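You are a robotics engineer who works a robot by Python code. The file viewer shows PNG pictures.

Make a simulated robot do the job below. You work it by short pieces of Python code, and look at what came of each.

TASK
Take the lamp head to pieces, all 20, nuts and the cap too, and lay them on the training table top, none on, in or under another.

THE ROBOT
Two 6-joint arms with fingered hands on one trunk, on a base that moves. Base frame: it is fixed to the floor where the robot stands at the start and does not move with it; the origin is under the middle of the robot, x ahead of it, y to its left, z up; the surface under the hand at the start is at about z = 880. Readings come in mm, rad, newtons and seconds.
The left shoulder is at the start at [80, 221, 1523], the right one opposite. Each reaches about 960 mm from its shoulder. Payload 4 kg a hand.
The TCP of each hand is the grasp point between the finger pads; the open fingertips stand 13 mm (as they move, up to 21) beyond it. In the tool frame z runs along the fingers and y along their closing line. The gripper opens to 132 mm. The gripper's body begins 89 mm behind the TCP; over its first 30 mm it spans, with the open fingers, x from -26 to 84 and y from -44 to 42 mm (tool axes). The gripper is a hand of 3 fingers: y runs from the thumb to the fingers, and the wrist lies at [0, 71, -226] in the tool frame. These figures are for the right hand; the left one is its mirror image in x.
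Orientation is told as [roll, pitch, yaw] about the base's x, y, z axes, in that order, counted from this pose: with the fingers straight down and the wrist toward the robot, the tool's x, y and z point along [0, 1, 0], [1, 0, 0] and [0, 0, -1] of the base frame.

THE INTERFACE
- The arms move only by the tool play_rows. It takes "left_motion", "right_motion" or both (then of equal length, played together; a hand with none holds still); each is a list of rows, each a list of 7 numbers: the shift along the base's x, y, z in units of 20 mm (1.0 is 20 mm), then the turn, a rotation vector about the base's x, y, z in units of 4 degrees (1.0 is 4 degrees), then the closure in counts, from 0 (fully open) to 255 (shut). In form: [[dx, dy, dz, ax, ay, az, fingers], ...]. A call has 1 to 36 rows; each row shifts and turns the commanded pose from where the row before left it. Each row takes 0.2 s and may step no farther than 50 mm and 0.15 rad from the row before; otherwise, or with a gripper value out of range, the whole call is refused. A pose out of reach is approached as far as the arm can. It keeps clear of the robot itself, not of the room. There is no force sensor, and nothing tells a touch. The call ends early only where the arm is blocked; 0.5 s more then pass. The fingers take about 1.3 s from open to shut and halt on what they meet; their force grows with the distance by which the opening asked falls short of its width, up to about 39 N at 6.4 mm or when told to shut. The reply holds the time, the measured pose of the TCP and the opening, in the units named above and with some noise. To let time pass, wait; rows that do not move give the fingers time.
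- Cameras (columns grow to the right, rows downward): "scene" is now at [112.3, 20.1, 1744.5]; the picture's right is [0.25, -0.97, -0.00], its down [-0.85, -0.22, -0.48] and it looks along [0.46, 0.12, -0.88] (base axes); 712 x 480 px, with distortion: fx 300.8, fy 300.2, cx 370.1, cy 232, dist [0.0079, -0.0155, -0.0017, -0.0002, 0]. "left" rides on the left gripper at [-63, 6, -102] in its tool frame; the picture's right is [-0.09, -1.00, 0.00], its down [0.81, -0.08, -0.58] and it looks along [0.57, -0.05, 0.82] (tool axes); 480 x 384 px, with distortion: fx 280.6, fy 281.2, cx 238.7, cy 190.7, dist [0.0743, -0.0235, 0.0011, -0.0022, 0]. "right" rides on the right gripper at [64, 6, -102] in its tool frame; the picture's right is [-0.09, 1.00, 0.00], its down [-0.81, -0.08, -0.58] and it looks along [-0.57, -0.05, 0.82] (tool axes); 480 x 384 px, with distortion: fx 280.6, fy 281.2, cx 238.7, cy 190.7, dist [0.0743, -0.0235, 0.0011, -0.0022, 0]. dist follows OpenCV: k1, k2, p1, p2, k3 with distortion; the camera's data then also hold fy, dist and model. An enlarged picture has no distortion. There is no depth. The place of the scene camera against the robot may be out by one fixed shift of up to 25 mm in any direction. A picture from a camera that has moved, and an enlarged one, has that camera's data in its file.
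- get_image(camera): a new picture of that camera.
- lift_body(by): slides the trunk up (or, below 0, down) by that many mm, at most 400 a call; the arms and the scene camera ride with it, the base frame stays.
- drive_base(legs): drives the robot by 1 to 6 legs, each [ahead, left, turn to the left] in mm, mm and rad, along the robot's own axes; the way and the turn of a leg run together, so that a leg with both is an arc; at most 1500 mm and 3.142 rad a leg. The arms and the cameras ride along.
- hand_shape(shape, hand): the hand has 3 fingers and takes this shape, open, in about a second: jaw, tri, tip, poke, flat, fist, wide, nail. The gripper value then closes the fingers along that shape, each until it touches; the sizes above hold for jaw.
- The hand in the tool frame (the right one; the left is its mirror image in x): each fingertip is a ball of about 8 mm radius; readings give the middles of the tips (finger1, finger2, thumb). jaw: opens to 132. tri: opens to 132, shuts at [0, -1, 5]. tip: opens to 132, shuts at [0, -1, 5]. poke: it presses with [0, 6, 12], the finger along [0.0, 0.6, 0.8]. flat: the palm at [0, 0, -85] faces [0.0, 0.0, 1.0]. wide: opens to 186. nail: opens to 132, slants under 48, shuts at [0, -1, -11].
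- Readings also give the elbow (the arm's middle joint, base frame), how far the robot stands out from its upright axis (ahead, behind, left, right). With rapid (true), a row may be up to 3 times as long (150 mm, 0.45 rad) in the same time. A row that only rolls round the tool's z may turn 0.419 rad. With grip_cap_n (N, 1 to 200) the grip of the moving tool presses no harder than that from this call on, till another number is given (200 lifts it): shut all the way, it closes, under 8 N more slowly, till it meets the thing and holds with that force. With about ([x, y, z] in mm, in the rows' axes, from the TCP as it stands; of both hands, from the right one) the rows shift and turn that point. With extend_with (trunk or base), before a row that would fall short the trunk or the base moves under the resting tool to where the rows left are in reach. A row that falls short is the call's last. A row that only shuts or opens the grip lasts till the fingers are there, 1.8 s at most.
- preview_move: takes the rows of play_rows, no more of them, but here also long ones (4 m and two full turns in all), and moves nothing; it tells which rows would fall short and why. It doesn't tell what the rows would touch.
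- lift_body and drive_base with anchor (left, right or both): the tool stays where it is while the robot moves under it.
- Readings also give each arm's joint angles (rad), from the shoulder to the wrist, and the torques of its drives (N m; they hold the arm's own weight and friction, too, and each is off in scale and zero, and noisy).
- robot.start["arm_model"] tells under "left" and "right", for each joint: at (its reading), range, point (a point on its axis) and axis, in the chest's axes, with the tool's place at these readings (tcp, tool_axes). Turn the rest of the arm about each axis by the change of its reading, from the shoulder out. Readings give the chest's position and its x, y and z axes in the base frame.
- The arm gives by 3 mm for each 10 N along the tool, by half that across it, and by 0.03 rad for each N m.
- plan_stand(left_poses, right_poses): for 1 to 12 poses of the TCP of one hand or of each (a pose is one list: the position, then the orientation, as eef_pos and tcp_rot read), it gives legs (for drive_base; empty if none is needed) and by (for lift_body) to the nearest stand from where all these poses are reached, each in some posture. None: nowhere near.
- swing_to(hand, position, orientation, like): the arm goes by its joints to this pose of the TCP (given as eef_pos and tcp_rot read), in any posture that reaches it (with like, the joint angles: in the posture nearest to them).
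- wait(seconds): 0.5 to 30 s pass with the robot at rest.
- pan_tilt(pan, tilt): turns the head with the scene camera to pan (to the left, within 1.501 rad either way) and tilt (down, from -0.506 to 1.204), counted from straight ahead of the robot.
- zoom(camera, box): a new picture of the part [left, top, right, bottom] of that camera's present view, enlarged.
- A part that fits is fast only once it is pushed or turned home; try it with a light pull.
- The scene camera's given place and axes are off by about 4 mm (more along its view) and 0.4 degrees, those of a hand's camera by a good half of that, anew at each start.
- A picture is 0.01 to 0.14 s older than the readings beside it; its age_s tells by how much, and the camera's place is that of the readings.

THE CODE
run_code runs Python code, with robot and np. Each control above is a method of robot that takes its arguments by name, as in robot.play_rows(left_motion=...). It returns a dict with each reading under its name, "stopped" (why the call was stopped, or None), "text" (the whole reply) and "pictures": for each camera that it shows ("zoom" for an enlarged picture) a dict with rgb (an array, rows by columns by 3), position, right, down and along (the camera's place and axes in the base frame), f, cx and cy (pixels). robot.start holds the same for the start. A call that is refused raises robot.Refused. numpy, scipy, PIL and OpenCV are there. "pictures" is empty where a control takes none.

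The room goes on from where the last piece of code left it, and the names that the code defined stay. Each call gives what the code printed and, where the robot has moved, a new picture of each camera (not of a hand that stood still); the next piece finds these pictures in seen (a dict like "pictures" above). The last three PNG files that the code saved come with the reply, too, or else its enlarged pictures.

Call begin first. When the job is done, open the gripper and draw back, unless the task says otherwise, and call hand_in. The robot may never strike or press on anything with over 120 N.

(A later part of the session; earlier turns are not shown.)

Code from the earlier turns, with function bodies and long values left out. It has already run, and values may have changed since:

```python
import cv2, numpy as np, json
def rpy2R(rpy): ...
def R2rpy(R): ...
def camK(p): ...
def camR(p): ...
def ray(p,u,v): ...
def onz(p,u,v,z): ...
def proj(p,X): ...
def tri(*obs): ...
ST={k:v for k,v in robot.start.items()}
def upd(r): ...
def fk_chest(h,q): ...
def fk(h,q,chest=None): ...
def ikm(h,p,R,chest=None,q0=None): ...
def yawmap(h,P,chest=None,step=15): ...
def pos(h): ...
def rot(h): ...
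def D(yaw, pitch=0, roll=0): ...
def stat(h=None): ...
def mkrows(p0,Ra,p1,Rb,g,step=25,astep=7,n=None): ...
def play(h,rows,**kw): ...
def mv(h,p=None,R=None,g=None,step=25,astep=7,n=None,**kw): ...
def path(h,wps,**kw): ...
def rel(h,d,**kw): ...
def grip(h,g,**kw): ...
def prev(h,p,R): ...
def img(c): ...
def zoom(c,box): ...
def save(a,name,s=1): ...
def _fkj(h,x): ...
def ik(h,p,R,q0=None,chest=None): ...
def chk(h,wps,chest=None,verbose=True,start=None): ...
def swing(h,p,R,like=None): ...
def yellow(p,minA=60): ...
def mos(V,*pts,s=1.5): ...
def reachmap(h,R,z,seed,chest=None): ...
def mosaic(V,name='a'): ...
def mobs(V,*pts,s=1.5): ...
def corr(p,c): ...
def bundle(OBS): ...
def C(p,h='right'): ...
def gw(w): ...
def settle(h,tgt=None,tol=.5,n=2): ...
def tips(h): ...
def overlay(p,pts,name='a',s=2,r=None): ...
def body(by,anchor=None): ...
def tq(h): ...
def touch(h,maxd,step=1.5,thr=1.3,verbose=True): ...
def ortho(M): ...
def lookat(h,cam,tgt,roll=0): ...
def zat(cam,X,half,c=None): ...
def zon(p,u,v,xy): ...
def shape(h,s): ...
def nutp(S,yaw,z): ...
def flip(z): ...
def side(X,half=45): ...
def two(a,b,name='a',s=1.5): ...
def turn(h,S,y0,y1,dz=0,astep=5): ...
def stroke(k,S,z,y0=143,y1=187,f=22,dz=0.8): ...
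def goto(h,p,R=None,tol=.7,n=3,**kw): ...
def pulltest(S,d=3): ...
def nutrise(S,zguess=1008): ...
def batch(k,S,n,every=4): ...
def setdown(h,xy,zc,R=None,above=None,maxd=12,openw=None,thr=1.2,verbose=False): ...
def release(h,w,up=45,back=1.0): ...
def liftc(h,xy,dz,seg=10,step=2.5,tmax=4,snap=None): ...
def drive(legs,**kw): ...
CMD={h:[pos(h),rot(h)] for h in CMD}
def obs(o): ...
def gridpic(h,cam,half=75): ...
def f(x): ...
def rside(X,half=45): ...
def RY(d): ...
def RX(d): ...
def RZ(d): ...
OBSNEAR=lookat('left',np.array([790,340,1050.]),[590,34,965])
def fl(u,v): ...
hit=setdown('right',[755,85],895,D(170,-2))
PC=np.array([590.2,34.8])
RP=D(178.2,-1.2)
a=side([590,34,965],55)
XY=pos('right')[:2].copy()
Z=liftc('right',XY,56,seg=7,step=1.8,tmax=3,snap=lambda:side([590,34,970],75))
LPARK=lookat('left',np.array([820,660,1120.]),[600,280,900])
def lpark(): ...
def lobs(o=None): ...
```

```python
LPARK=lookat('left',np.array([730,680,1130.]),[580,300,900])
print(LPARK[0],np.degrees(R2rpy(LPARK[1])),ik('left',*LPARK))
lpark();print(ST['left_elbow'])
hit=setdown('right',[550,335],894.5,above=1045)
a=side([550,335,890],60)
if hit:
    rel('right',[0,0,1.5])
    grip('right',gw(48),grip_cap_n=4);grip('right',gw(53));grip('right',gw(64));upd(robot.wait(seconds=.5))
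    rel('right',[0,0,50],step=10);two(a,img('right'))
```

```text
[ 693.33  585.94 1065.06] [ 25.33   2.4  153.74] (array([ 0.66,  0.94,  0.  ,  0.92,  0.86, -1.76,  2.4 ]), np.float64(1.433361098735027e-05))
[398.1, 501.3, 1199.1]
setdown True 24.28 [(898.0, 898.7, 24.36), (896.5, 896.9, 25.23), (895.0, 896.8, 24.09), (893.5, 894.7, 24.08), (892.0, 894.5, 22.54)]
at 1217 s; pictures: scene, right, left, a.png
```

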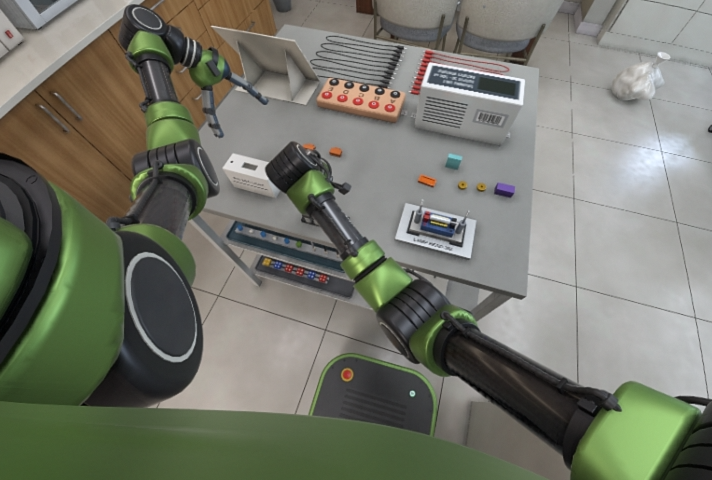

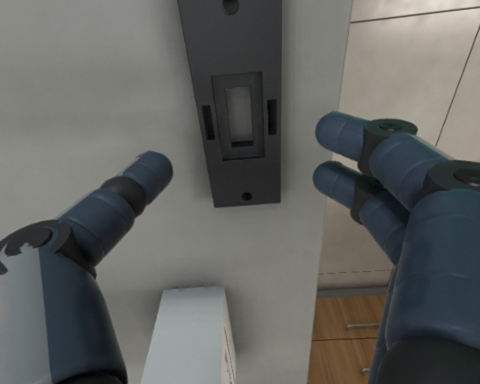

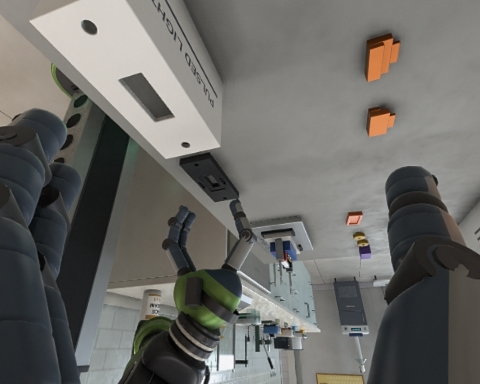

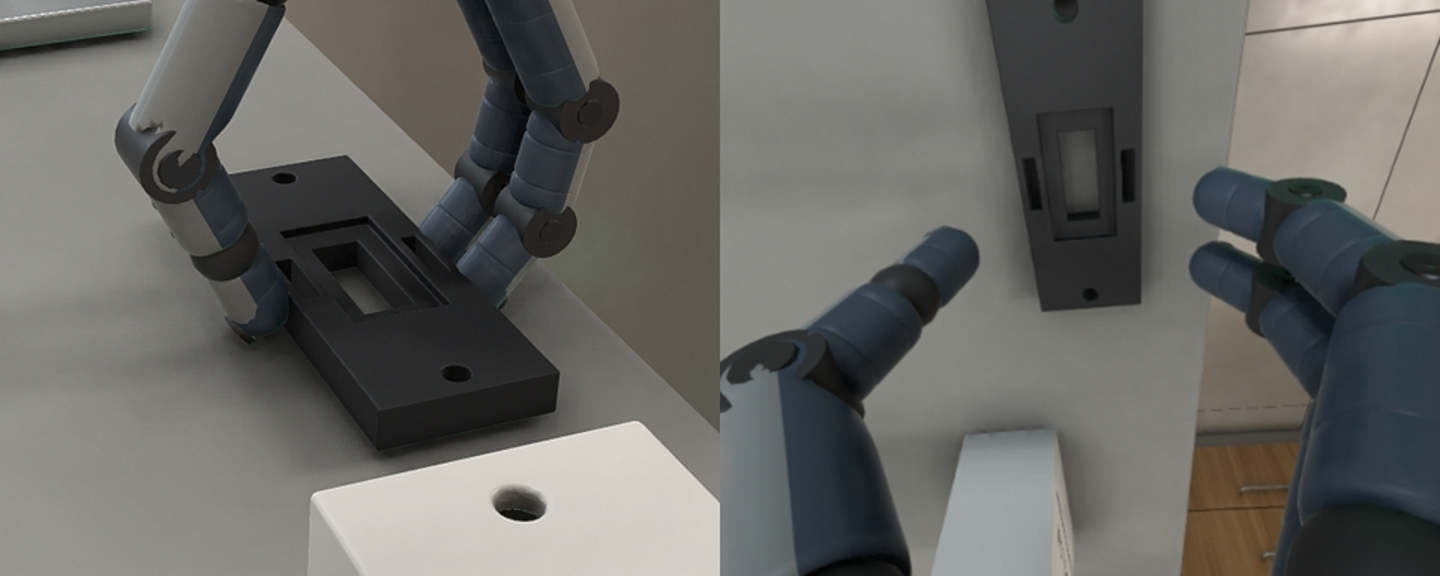

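```python
path('right',[dict(p=[560,300,1050],g=0),dict(p=[590,60,1050],R=D(178))]);robot.wait(seconds=.5)
lobs()
V=[zat('right',[590,34,945],100)]
for P in ([590,-10,1040],[555,25,1040],[630,25,1040]):
    mv('right',P);robot.wait(seconds=.5);V.append(zat('right',[590,34,945],90))
mosaic(V);sv=zat('left',[590,34,940],45);save(flip(sv),'b',2)
```

```text
at 1230 s; pictures: scene, right, left, a.png, b.png
```

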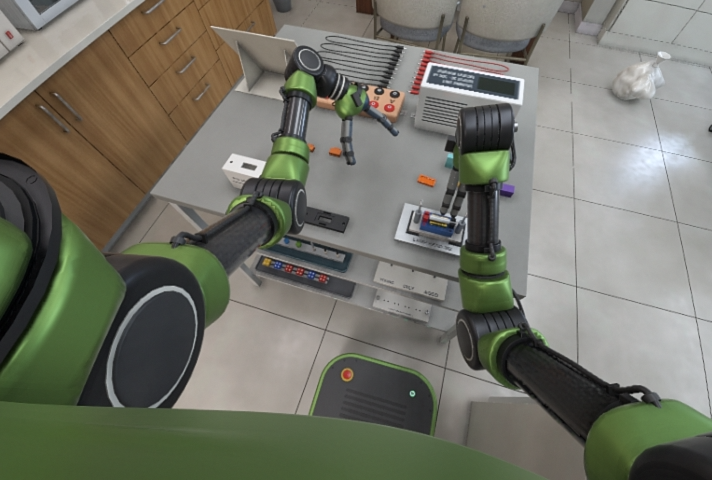

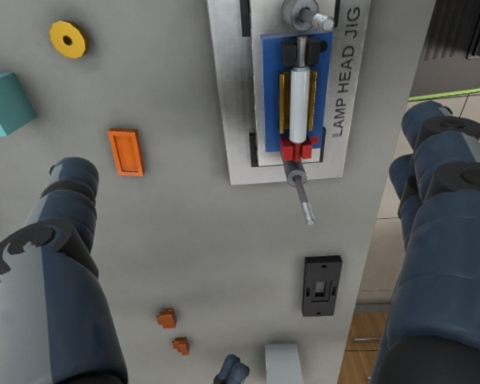

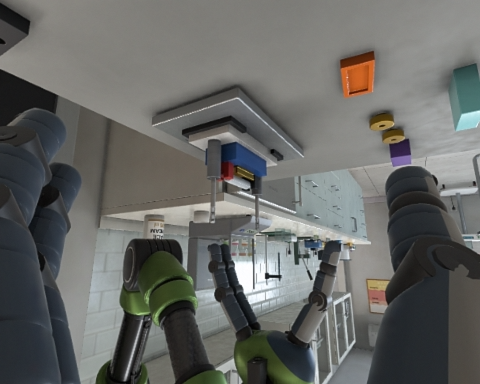

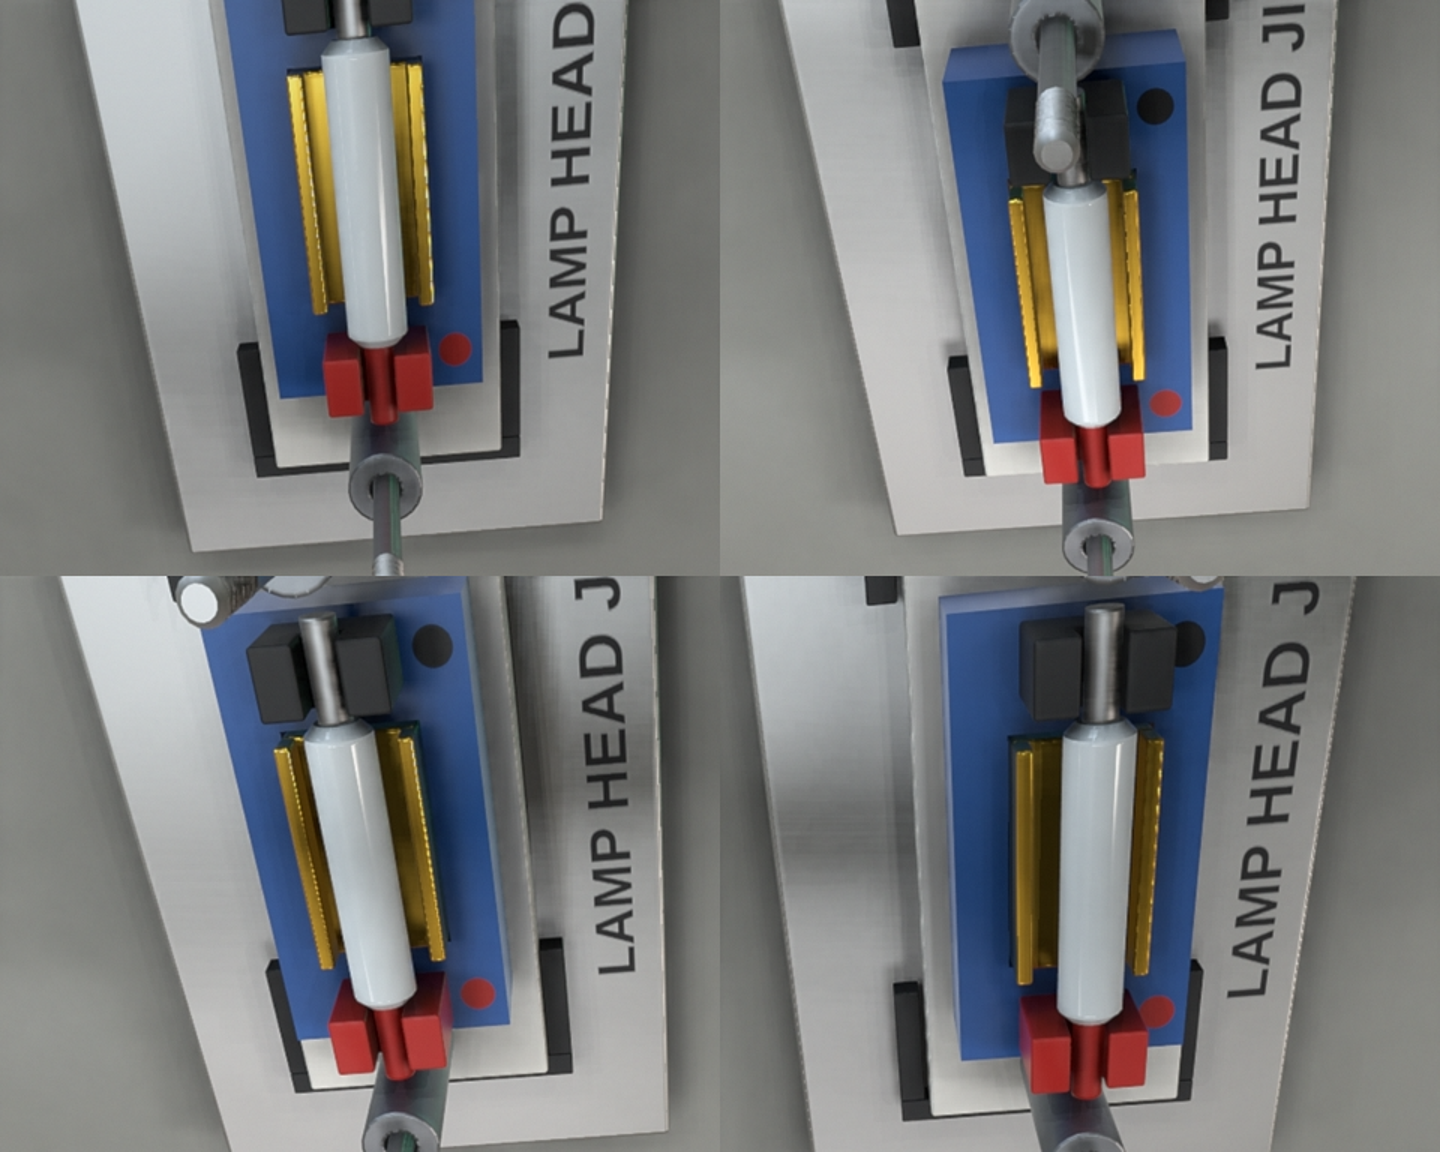

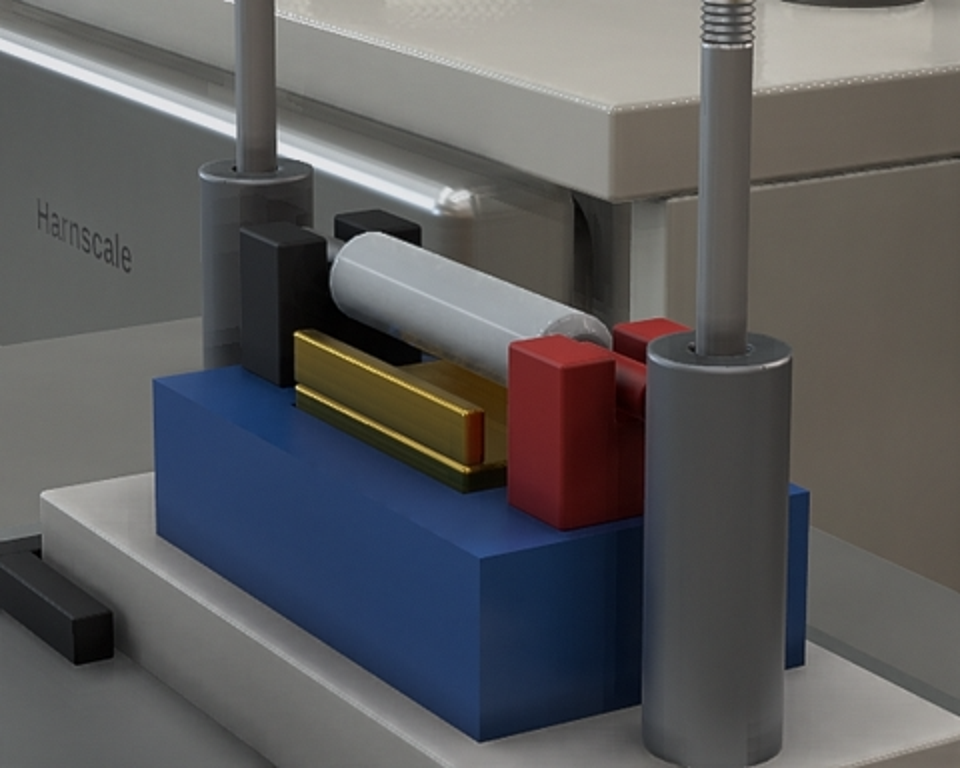

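```python
VC=[C(v) for v in V];svu=sv
def fl2(u,v,s=2): return 479-((u+.5)/s-.5),383-((v+.5)/s-.5)
M={}
M['redFL']=mos(VC,(329,417),(1045,484),(339,1075),(1033,1093))
M['redNL']=mos(VC,(433,409),(1145,477),(445,1068),(1145,1085))
M['redFR']=mos(VC,(323,366),(1040,443),(329,1019),(1033,1040))
M['redNR']=mos(VC,(432,358),(1145,437),(441,1011),(1148,1034))
M['blkFR']=mos(VC,(1004,122),(247,650),(1034,640))
M['blkNR']=mos(VC,(1130,114),(381,639),(1178,630))
M['blkFL']=mos(VC,(287,35),(261,724),(1034,719))
M['blkNL']=mos(VC,(412,21),(389,713),(1173,708))
M['refFR']=mos(VC,(287,76),(1007,201),(274,749),(1015,753))
M['refNR']=mos(VC,(422,65),(1138,192),(414,739),(1164,739))
M['refFL']=mos(VC,(314,314),(1032,388),(322,969),(1018,984))
M['refNL']=mos(VC,(434,303),(1143,379),(446,959),(1149,974))
M['bluFL']=mos(VC,(279,399),(995,443),(299,1040),(961,1060))
M['bluNL']=mos(VC,(482,382),(1192,430),(509,1024),(1184,1044))
M['bluFR']=mos(VC,(943,82),(946,614))
M['spL']=mos(VC,(386,488),(1098,547),(401,1141))
for k,v in M.items(): print(k,v)
print('--side (uncorrected left camera)')
print('red',zon(svu,*fl2(558,362),M['redFL'][0][:2]),zon(svu,*fl2(558,530),M['redFL'][0][:2]))
print('ref',zon(svu,*fl2(467,412),M['refFL'][0][:2]),zon(svu,*fl2(467,493),M['refFL'][0][:2]))
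print('blue',zon(svu,*fl2(481,557),M['bluFL'][0][:2]),zon(svu,*fl2(479,742),M['bluFL'][0][:2]))
print('spacer',zon(svu,*fl2(648,349),[592,90]),zon(svu,*fl2(792,349),[592,90]),zon(svu,*fl2(643,745),[592,90]))
print('lamp',zon(svu,*fl2(372,232),[589,10]),zon(svu,*fl2(362,315),[589,10]))
```

```text
redFL (array([601.99,  73.47, 955.81]), [0.1, 1.0, 1.3, 0.5])
redNL (array([580.6 ,  74.35, 955.82]), [0.1, 0.9, 1.1, 0.5])
redFR (array([601.58,  62.58, 954.88]), [0.4, 1.5, 2.2, 0.6])
redNR (array([579.78,  64.03, 954.28]), [0.2, 1.5, 2.4, 0.7])
blkFR (array([599.09,  -5.02, 953.13]), [0.9, 0.9, 0.5])
blkNR (array([577.18,  -3.99, 953.95]), [0.6, 1.0, 0.6])
blkFL (array([599.26,   6.21, 953.34]), [0.0, 0.6, 0.6])
blkNL (array([577.69,   6.81, 954.93]), [0.2, 0.7, 0.7])
refFR (array([601.44,  13.19, 944.29]), [0.4, 1.2, 1.3, 0.7])
refNR (array([576.55,  14.3 , 944.64]), [0.1, 1.0, 1.2, 0.4])
refFL (array([602.76,  55.37, 945.31]), [0.2, 0.9, 1.3, 0.5])
refNL (array([578.34,  56.16, 945.45]), [0.2, 1.5, 1.4, 0.7])
bluFL (array([614.38,  75.72, 935.32]), [0.3, 0.9, 1.3, 0.4])
bluNL (array([568.81,  76.8 , 936.68]), [0.1, 1.0, 1.3, 0.6])
bluFR (array([611.4 ,  -7.79, 937.13]), [0.3, 0.3])
spL (array([592.2 ,  89.  , 959.01]), [0.2, 1.5, 1.6])
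--side (uncorrected left camera)
red (array([601.95,  73.5 , 954.83]), 0.0) (array([601.82,  73.59, 934.69]), 0.2)
ref (array([602.49,  55.55, 944.42]), 0.3) (array([602.48,  55.56, 934.26]), 0.3)
blue (array([614.08,  75.92, 934.49]), 0.4) (array([614.23,  75.82, 912.17]), 0.2)
spacer (array([598.13,  85.36, 958.57]), 7.7) (array([585.71,  95.27, 958.99]), 8.2) (array([598.03,  85.43, 911.44]), 7.6)
lamp (array([587.95,  10.65, 955.65]), 1.2) (array([589.15,   9.91, 944.2 ]), 0.2)
at 1230 s; pictures: none, as the robot has not moved
```

```python
LC=np.array([589.7,34.8]);RP=D(177.7,-3)
mv('right',[*LC,1035],RP,g=gw(19));grip('right',gw(19))
print(goto('right',[*LC,970],step=8));a=side([590,34,950],40);b=zat('right',[590,34,950],90)
print(goto('right',[*LC,956],step=2.5,tol=.6));c=side([590,34,950],40);d=zat('right',[590,34,950],90);stat('right');print(tips('right'),tq('right'))
mosaic([a,b,c,d])
```

```text
[ 0.1  1.8 -0.1]
[0.6 0.4 0. ]
right [589.1  34.4 956. ] [ -0.3  -2.9 177.8] w 18.6 q [-0.43  0.21  0.    1.93 -0.27 -1.54 -2.75] cmd-err [-0.7 -0.3  1.7] t 1242.7
[[570.54  23.03 952.24]
 [570.98  47.23 952.49]
 [608.67  33.97 950.92]] [ 0.08 16.56 -2.63  6.07  0.04  0.66 -0.01]
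at 1243 s; pictures: scene, right, a.png
```

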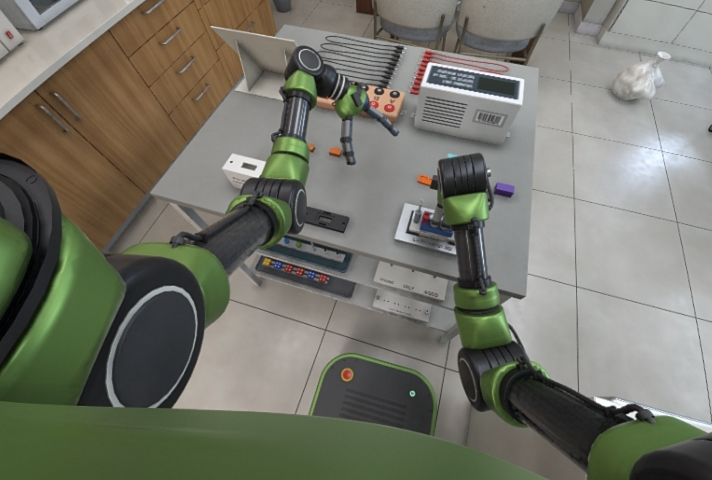

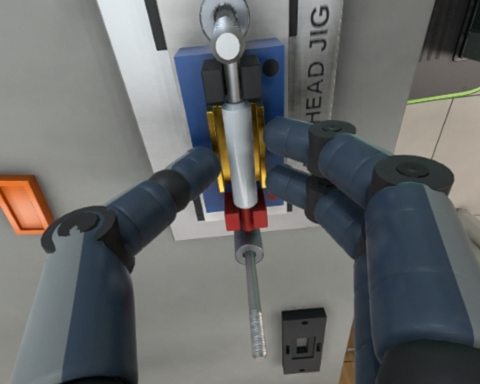

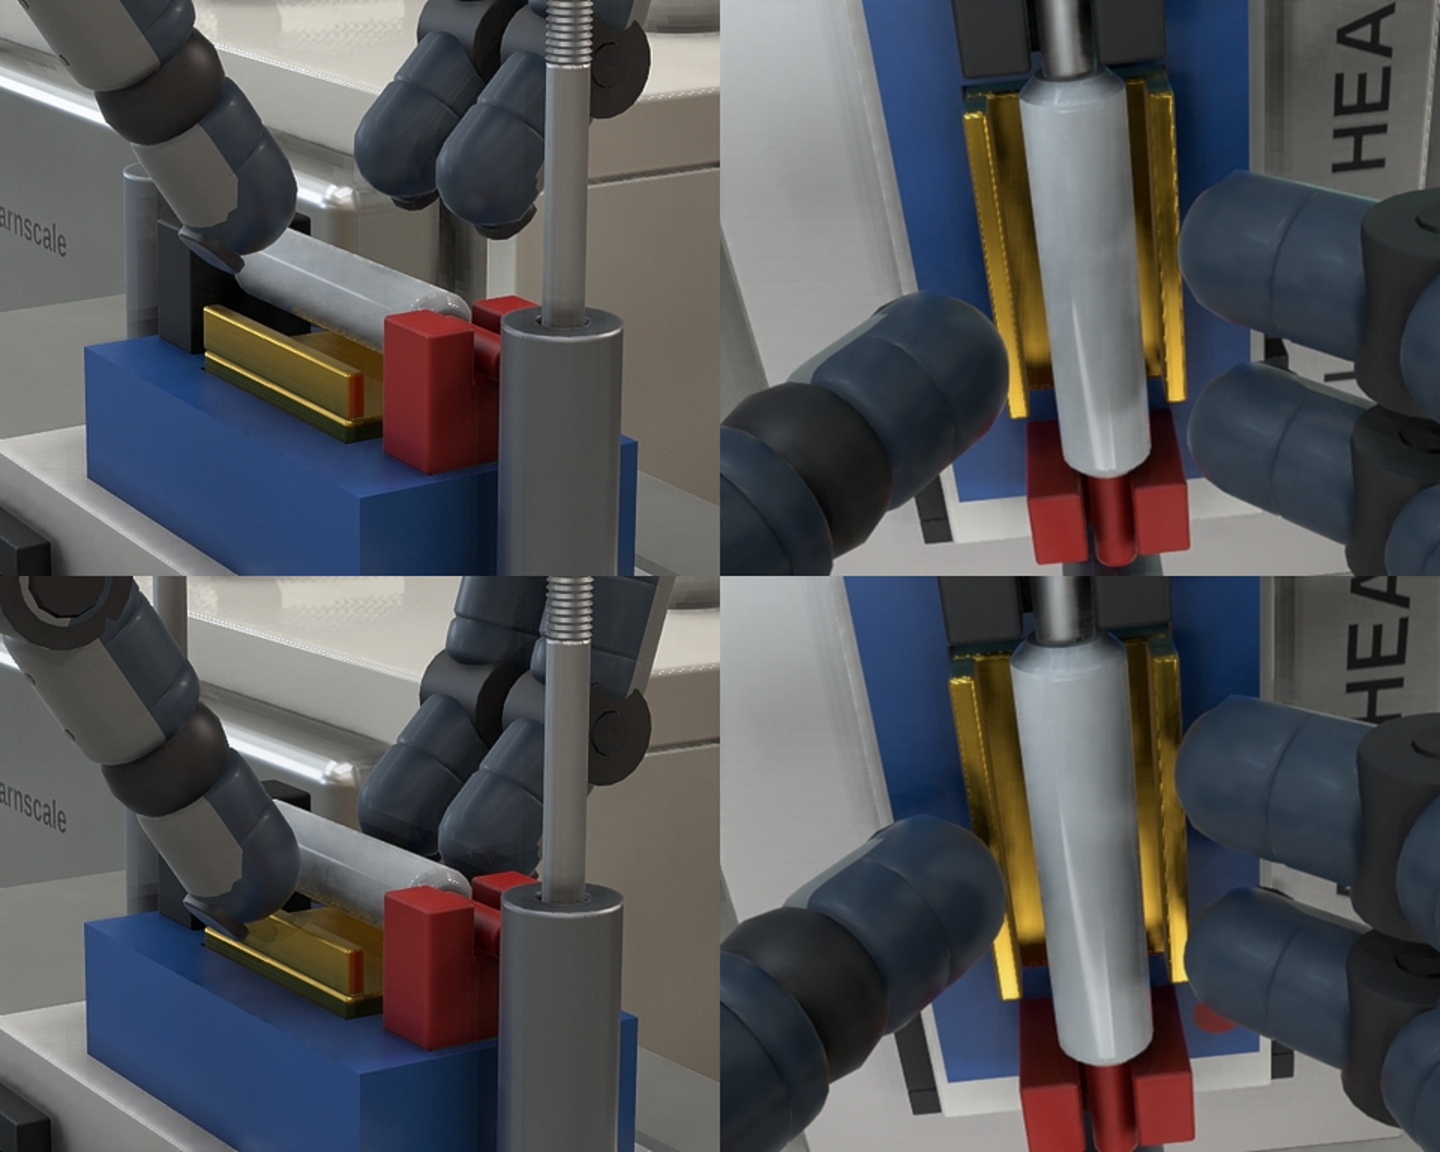

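```python
grip('right',255,grip_cap_n=4);upd(robot.wait(seconds=1.2));stat('right');print(ST['right_fingertips'],tq('right'))
a=side([590,34,950],40);b=zat('right',[590,34,950],90)
XY=pos('right')[:2].copy()
Z=liftc('right',XY,3.5,seg=4,step=1.2,snap=lambda:side([590,34,950],40))
mosaic([a,b]+Z+[zat('right',[590,34,950],90)])
```

```text
right [589.4  34.4 956.2] [ -0.3  -2.9 177.8] w 6.6 q [-0.43  0.21  0.    1.93 -0.27 -1.54 -2.75] cmd-err [-0.4 -0.3  1.9] t 1245.1
[[11.5, 12.0, 5.1], [-12.3, 11.1, 5.0], [0.2, -11.8, 4.0]] [-0.08 15.61 -2.49  6.2   0.17  0.35 -0.07]
[589.2  34.8 959.4] tq 16.71 w 6.7
at 1247 s; pictures: scene, right, a.png
```

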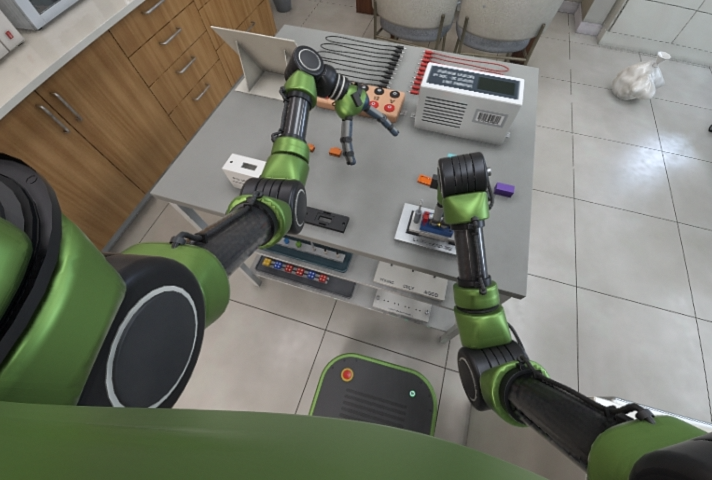

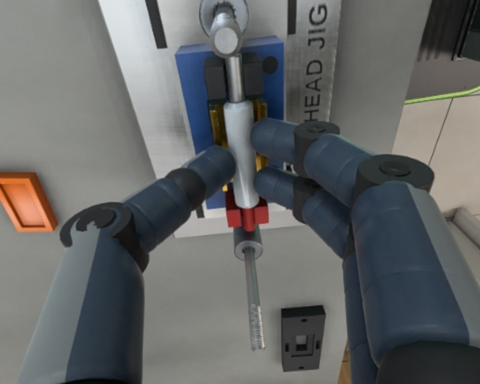

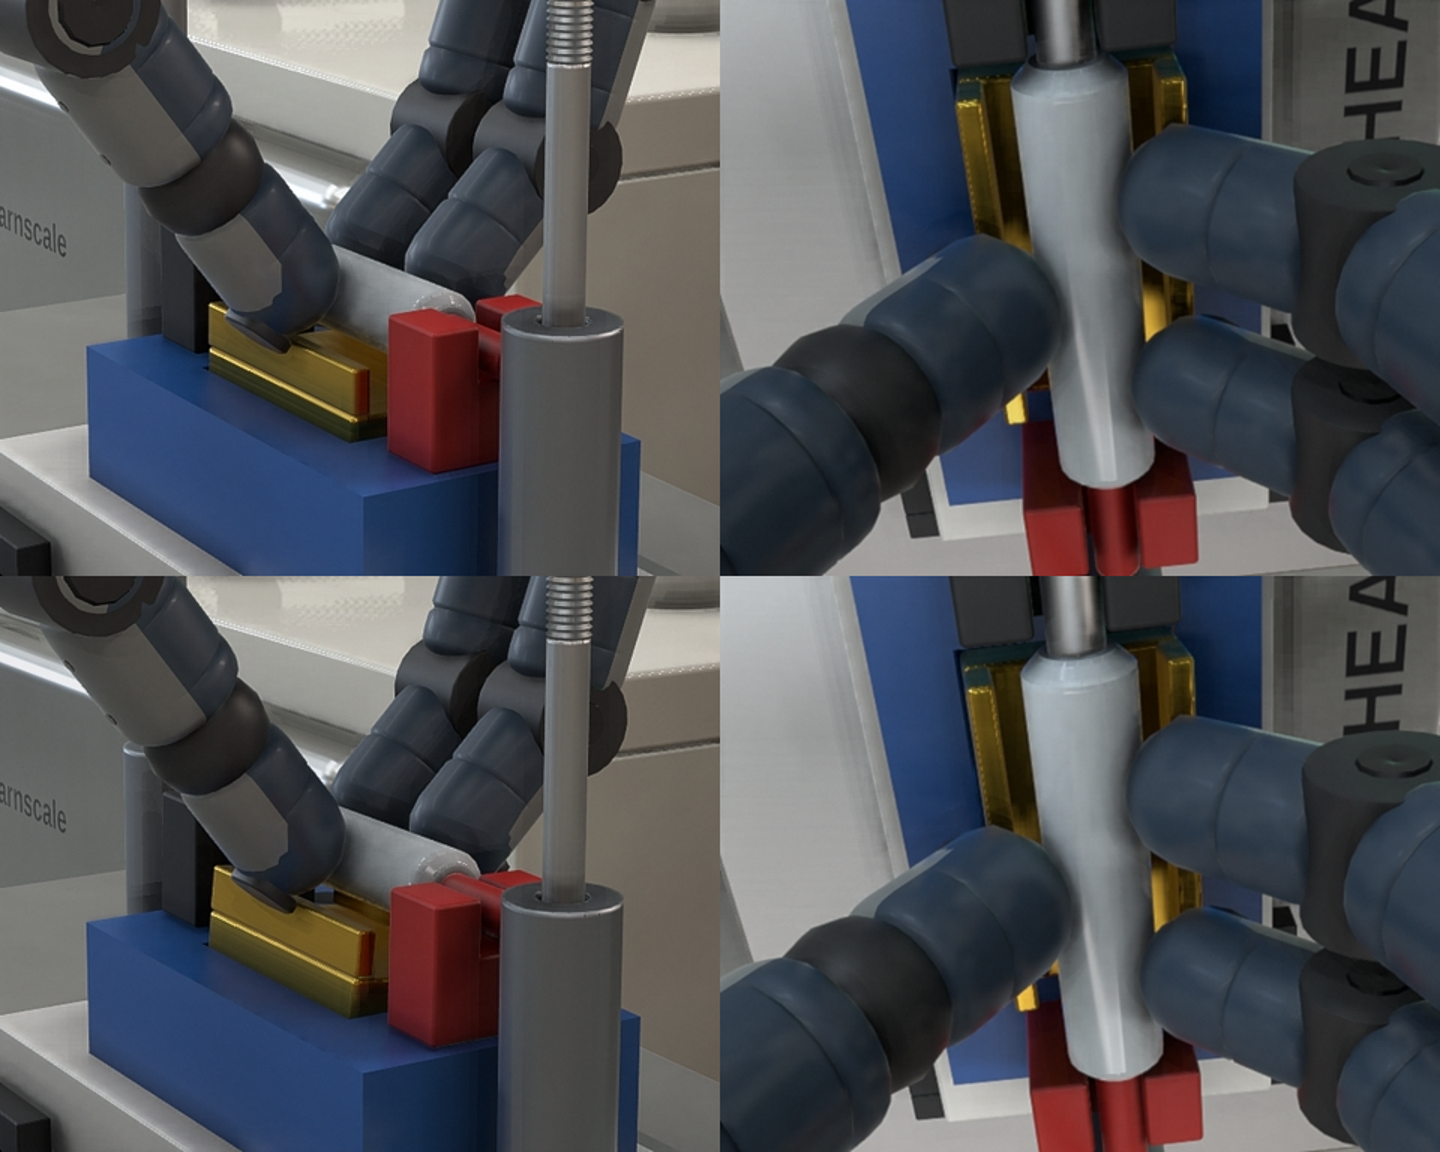

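```python
Z=[]
for f in (2,1):
    grip('right',255,grip_cap_n=f);upd(robot.wait(seconds=2.5));print(f,ST['right_width'],ST['right_fingertips']);Z.append(side([590,34,950],40))
two(*Z)
```

```text
2 4.8 [[11.5, 12.0, 5.1], [-11.9, 12.5, 5.5], [-1.2, -12.2, 5.2]]
1 5.2 [[11.5, 12.0, 5.1], [-11.6, 11.6, 5.9], [-1.2, -12.2, 5.2]]
at 1253 s; pictures: scene, a.png
```

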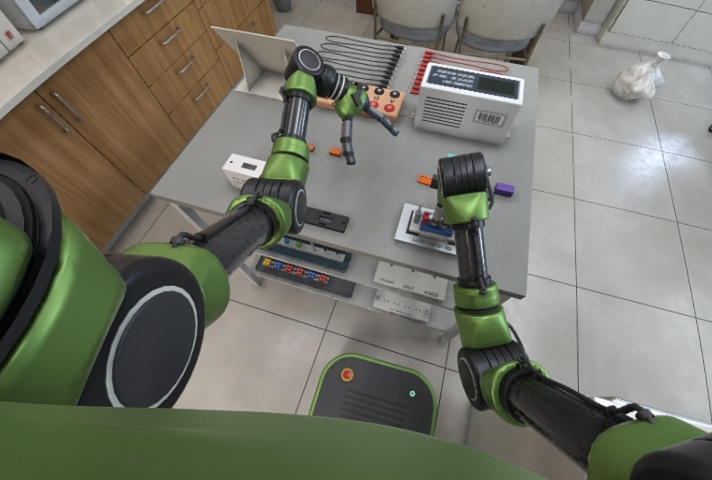

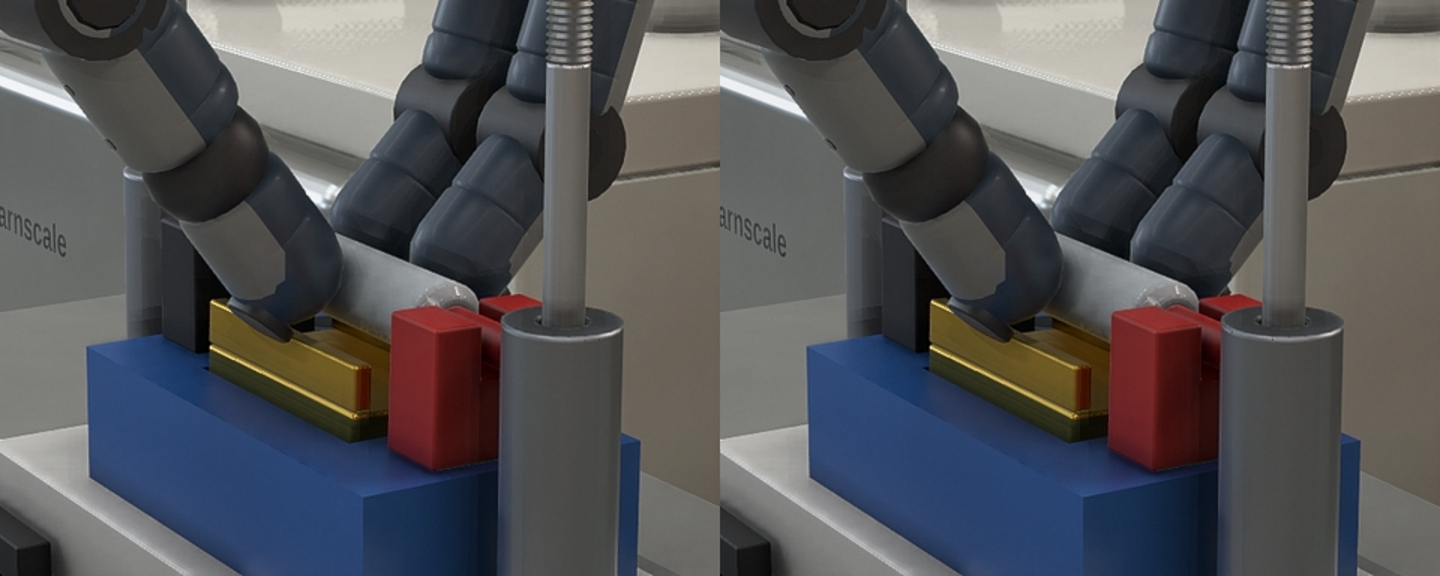

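```python
rel('right',[0,0,-2.5],step=1.2);grip('right',gw(17),grip_cap_n=4);upd(robot.wait(seconds=.6))
def gotoz(h,xy,z,tolz=.35,tolxy=1.0,n=10):
    tgt=np.array([*xy,z],float)
    for i in range(n):
        e=tgt-pos(h)
        if abs(e[2])<tolz and np.linalg.norm(e[:2])<tolxy: break
        rel(h,np.clip(e*[.6,.6,.7],-2,2),n=1);upd(robot.wait(seconds=.5))
    return tgt-pos(h)
print(gotoz('right',LC,957.6))
grip('right',255,grip_cap_n=4);upd(robot.wait(seconds=1.2));stat('right');print(ST['right_fingertips'],tq('right'))
a=side([590,34,950],40)
XY=pos('right')[:2].copy()
Z=liftc('right',XY,3.5,seg=4,step=1.2,snap=lambda:side([590,34,950],40))
upd(robot.wait(seconds=6));print(ST['right_width'])
mosaic([a]+Z+[side([590,34,950],40),zat('right',[590,34,950],90)])
```

```text
[ 0.1  0.1 -0.2]
right [589.6  34.6 957.8] [ -0.3  -2.9 177.8] w 7.7 q [-0.43  0.21  0.    1.93 -0.27 -1.54 -2.75] cmd-err [-0.6  0.3  2.6] t 1260.7
[[12.1, 11.2, 5.2], [-11.4, 10.9, 4.6], [-0.2, -13.6, 3.9]] [ 0.13 16.4  -2.38  6.31  0.03  0.67 -0.05]
[590.2  35.3 961.5] tq 16.48 w 7.7
6.7
at 1268 s; pictures: scene, a.png
```

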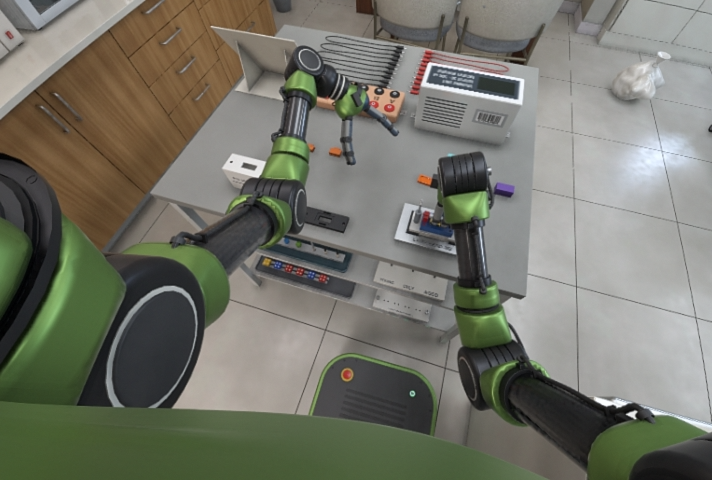

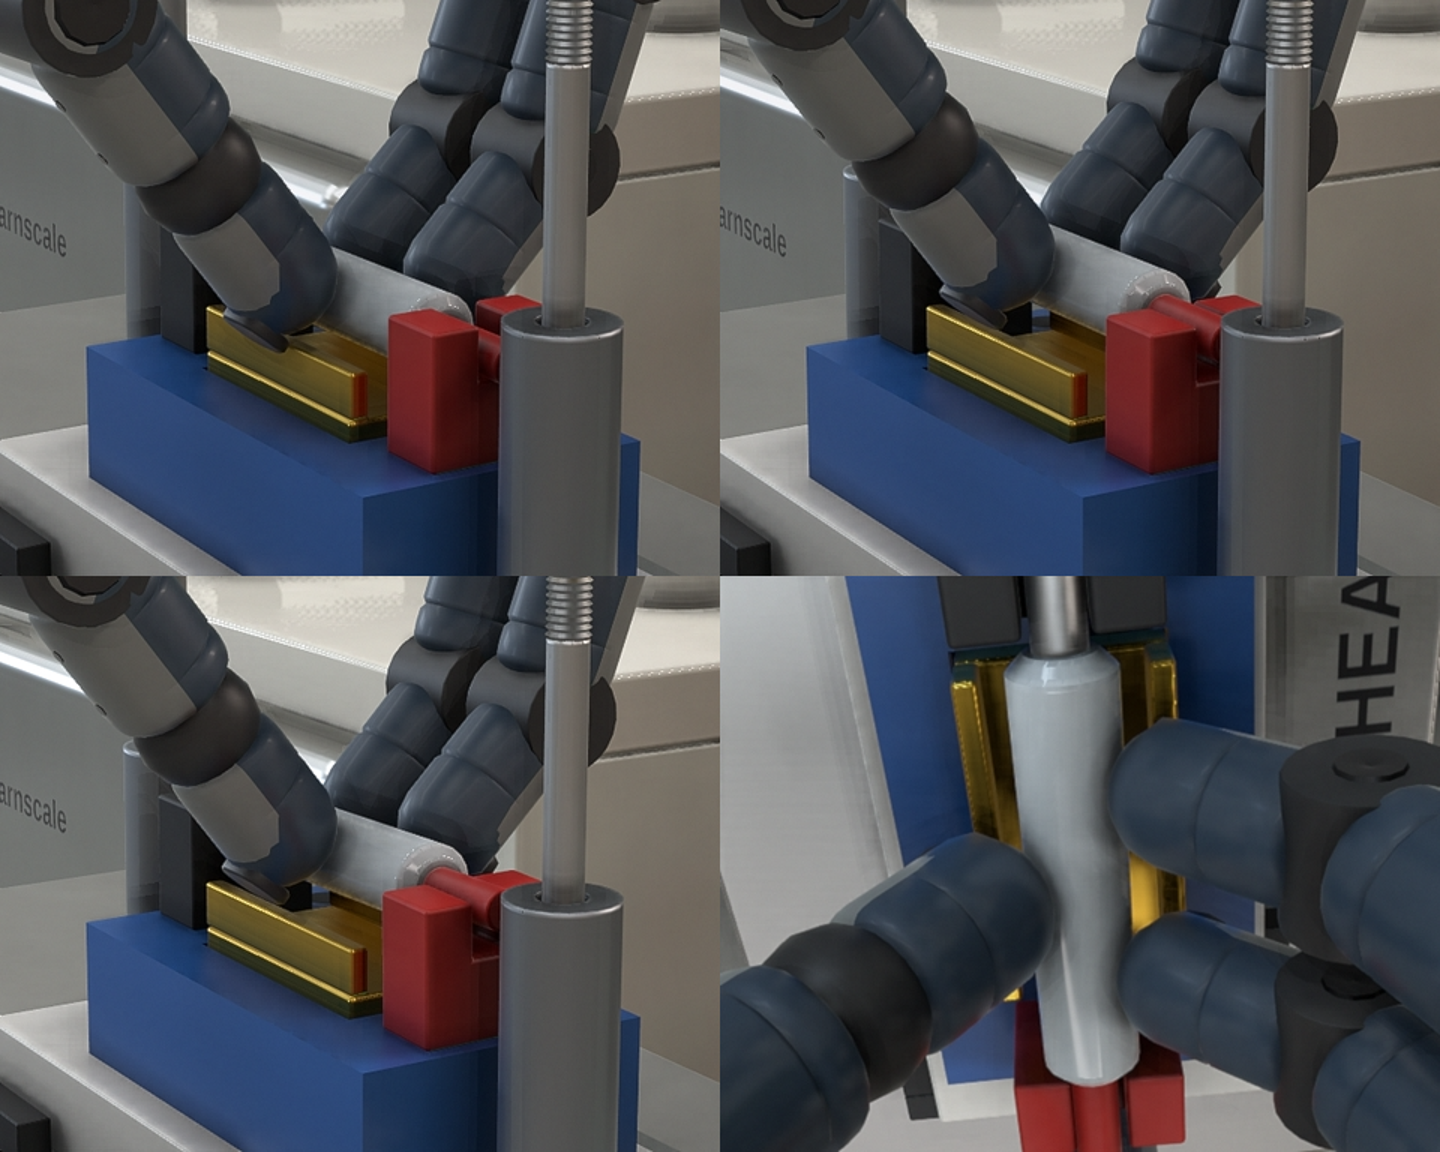

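```python
rel('right',[0,0,14],step=2.5);print(ST['right_width'])
a=side([590,34,960],45)
if ST['right_width']>4:
    path('right',[dict(p=[620,33,977],step=6),dict(p=[703,27,972],step=10),dict(p=[703,27,915],step=10)]);print(ST['right_width'])
    hit=setdown('right',[703,27],894.5,D(177.7,-3)) if False else None
    mv('right',[703,27,899],step=4);upd(robot.wait(seconds=.5));T=tq('right')[1]
    for i in range(7):
        rel('right',[0,0,-1.3]);upd(robot.wait(seconds=.5));print(round(CMD['right'][0][2],1),pos('right'),tq('right')[1],ST['right_width'])
        if tq('right')[1]<T-1.1: break
two(a,side([703,27,890],50))
```

```text
6.2
6.5
897.7 [703.   28.2 900.3] 21.55 6.4
896.4 [702.9  29.1 897.5] 21.04 6.4
895.1 [703.3  26.2 896.4] 21.19 6.4
893.8 [702.5  26.4 896. ] 20.82 6.4
892.5 [702.3  27.2 895.8] 19.45 6.7
at 1281 s; pictures: scene, right, a.png
```

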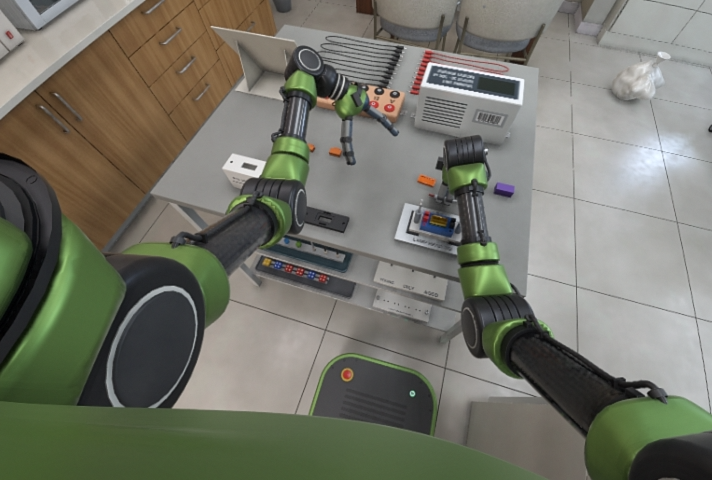

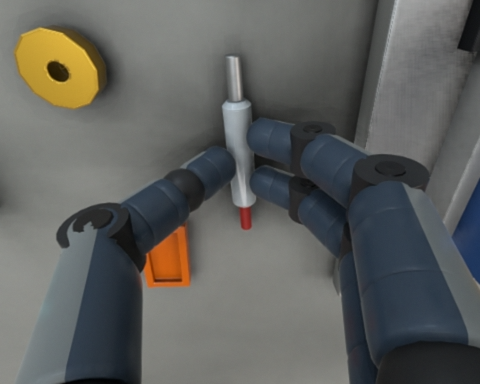

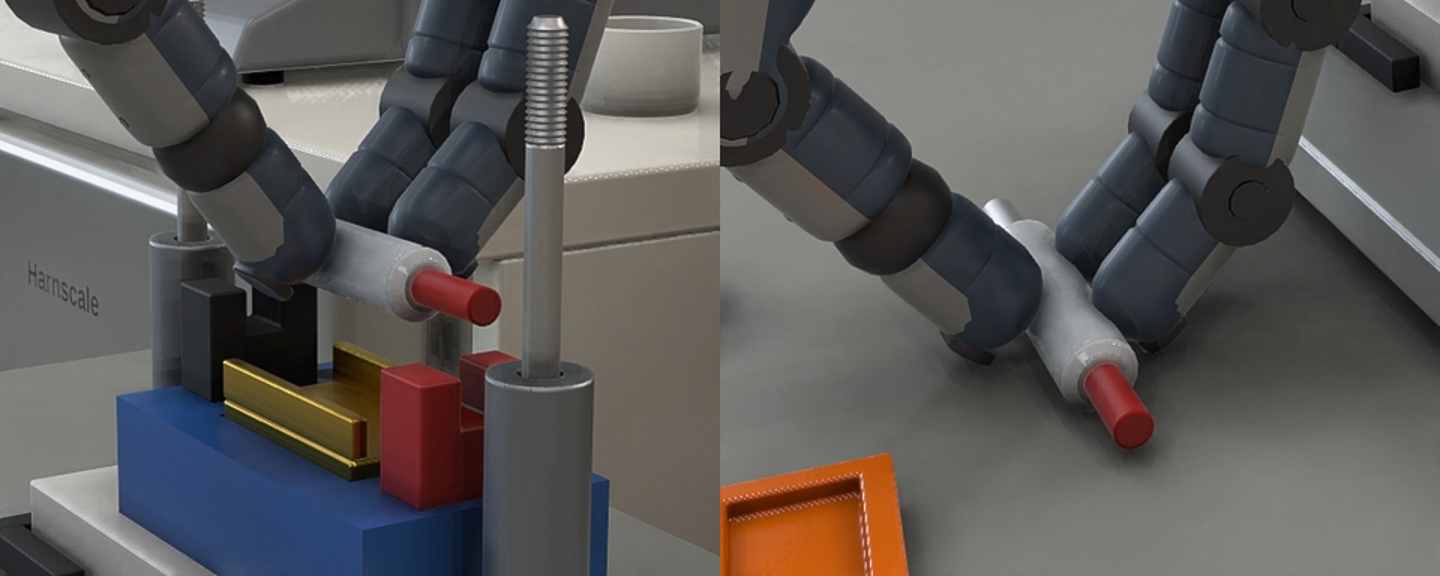

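```python
rel('right',[0,0,1.3]);grip('right',255,grip_cap_n=2)
grip('right',gw(12));upd(robot.wait(seconds=1.5));a=side([703,27,890],50)
grip('right',gw(19));upd(robot.wait(seconds=1.0))
rel('right',[0,0,15],step=4);upd(robot.wait(seconds=1.0));b=side([703,27,890],50)
rel('right',[0,0,45],step=10);upd(robot.wait(seconds=2.0));mosaic([a,b,side([703,27,890],50),img('right')])
```

```text
at 1292 s; pictures: scene, right, a.png
```

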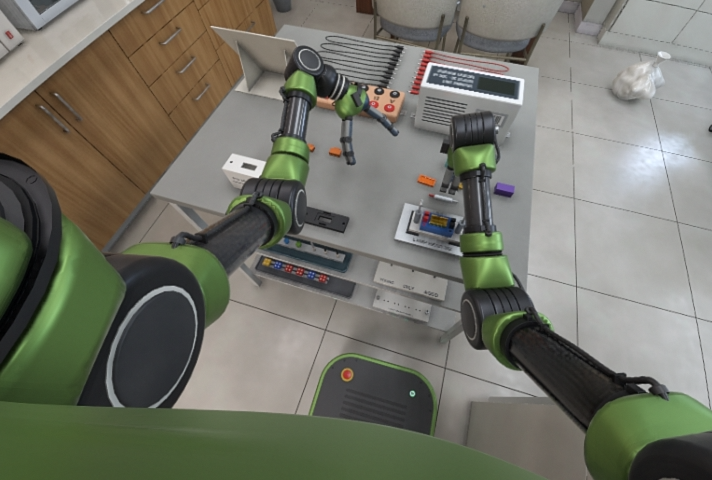

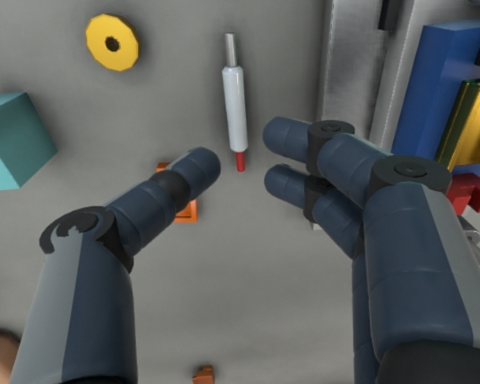

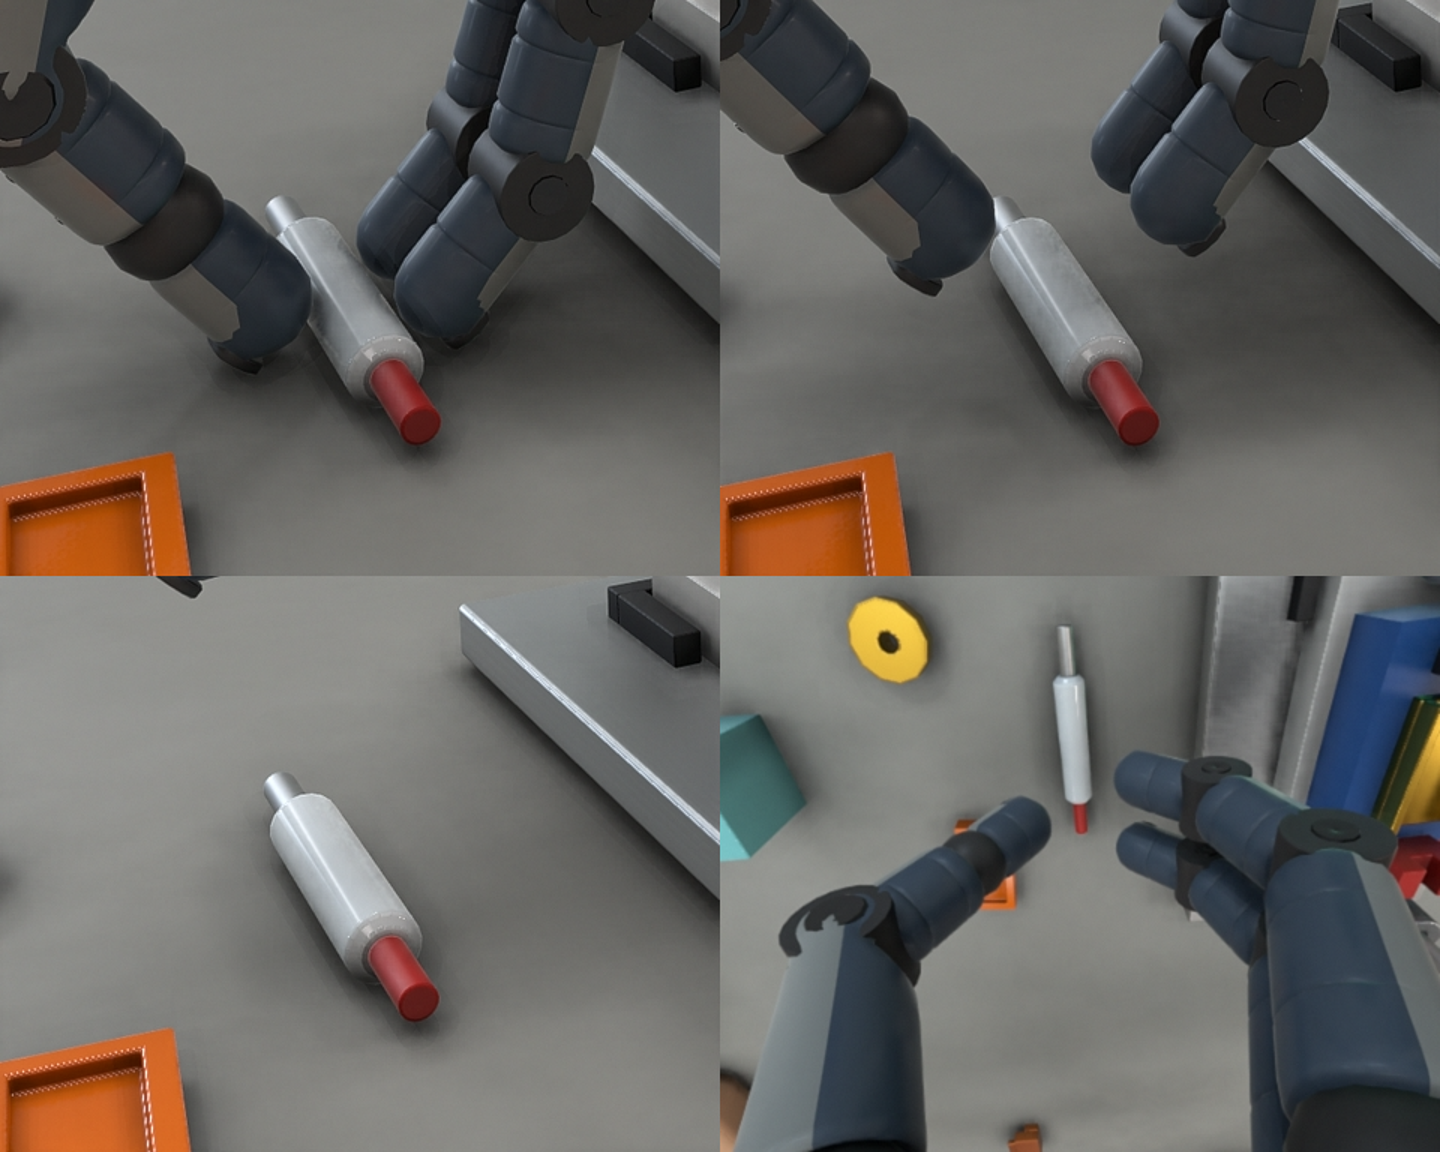

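```python
RP=D(177.8,-2)
path('right',[dict(p=[700,30,1035],g=gw(31)),dict(p=[*LC,1035],R=RP)])
print(goto('right',[*LC,953],step=8));print(gotoz('right',LC,949.1));a=side([590,34,945],40);print(tq('right'))
grip('right',255,grip_cap_n=4);upd(robot.wait(seconds=1.2));stat('right');print(ST['right_fingertips'],tq('right'))
b=side([590,34,945],40)
XY=pos('right')[:2].copy()
Z=liftc('right',XY,4,seg=4,step=1.2,snap=lambda:side([590,34,945],40))
mosaic([a,b]+Z+[zat('right',[590,34,945],90)])
```

```text
[ 0.7  0.8 -1.1]
[-0.4 -0.2  0.9]
[ 0.21 16.53 -2.6   6.44  0.01  0.67  0.  ]
right [590.   35.1 948.1] [ -0.5  -2.  177.7] w 22.3 q [-0.43  0.19  0.    1.92 -0.28 -1.5  -2.74] cmd-err [-0.8 -0.2  0.7] t 1313.0
[[11.6, 18.2, 5.2], [-11.5, 18.2, 4.9], [0.3, -20.1, 4.2]] [ 0.01 16.55 -2.53  6.67 -0.05  0.79 -0.05]
[591.2  36.8 952.1] tq 16.45 w 22.4
at 1315 s; pictures: scene, right, a.png
```

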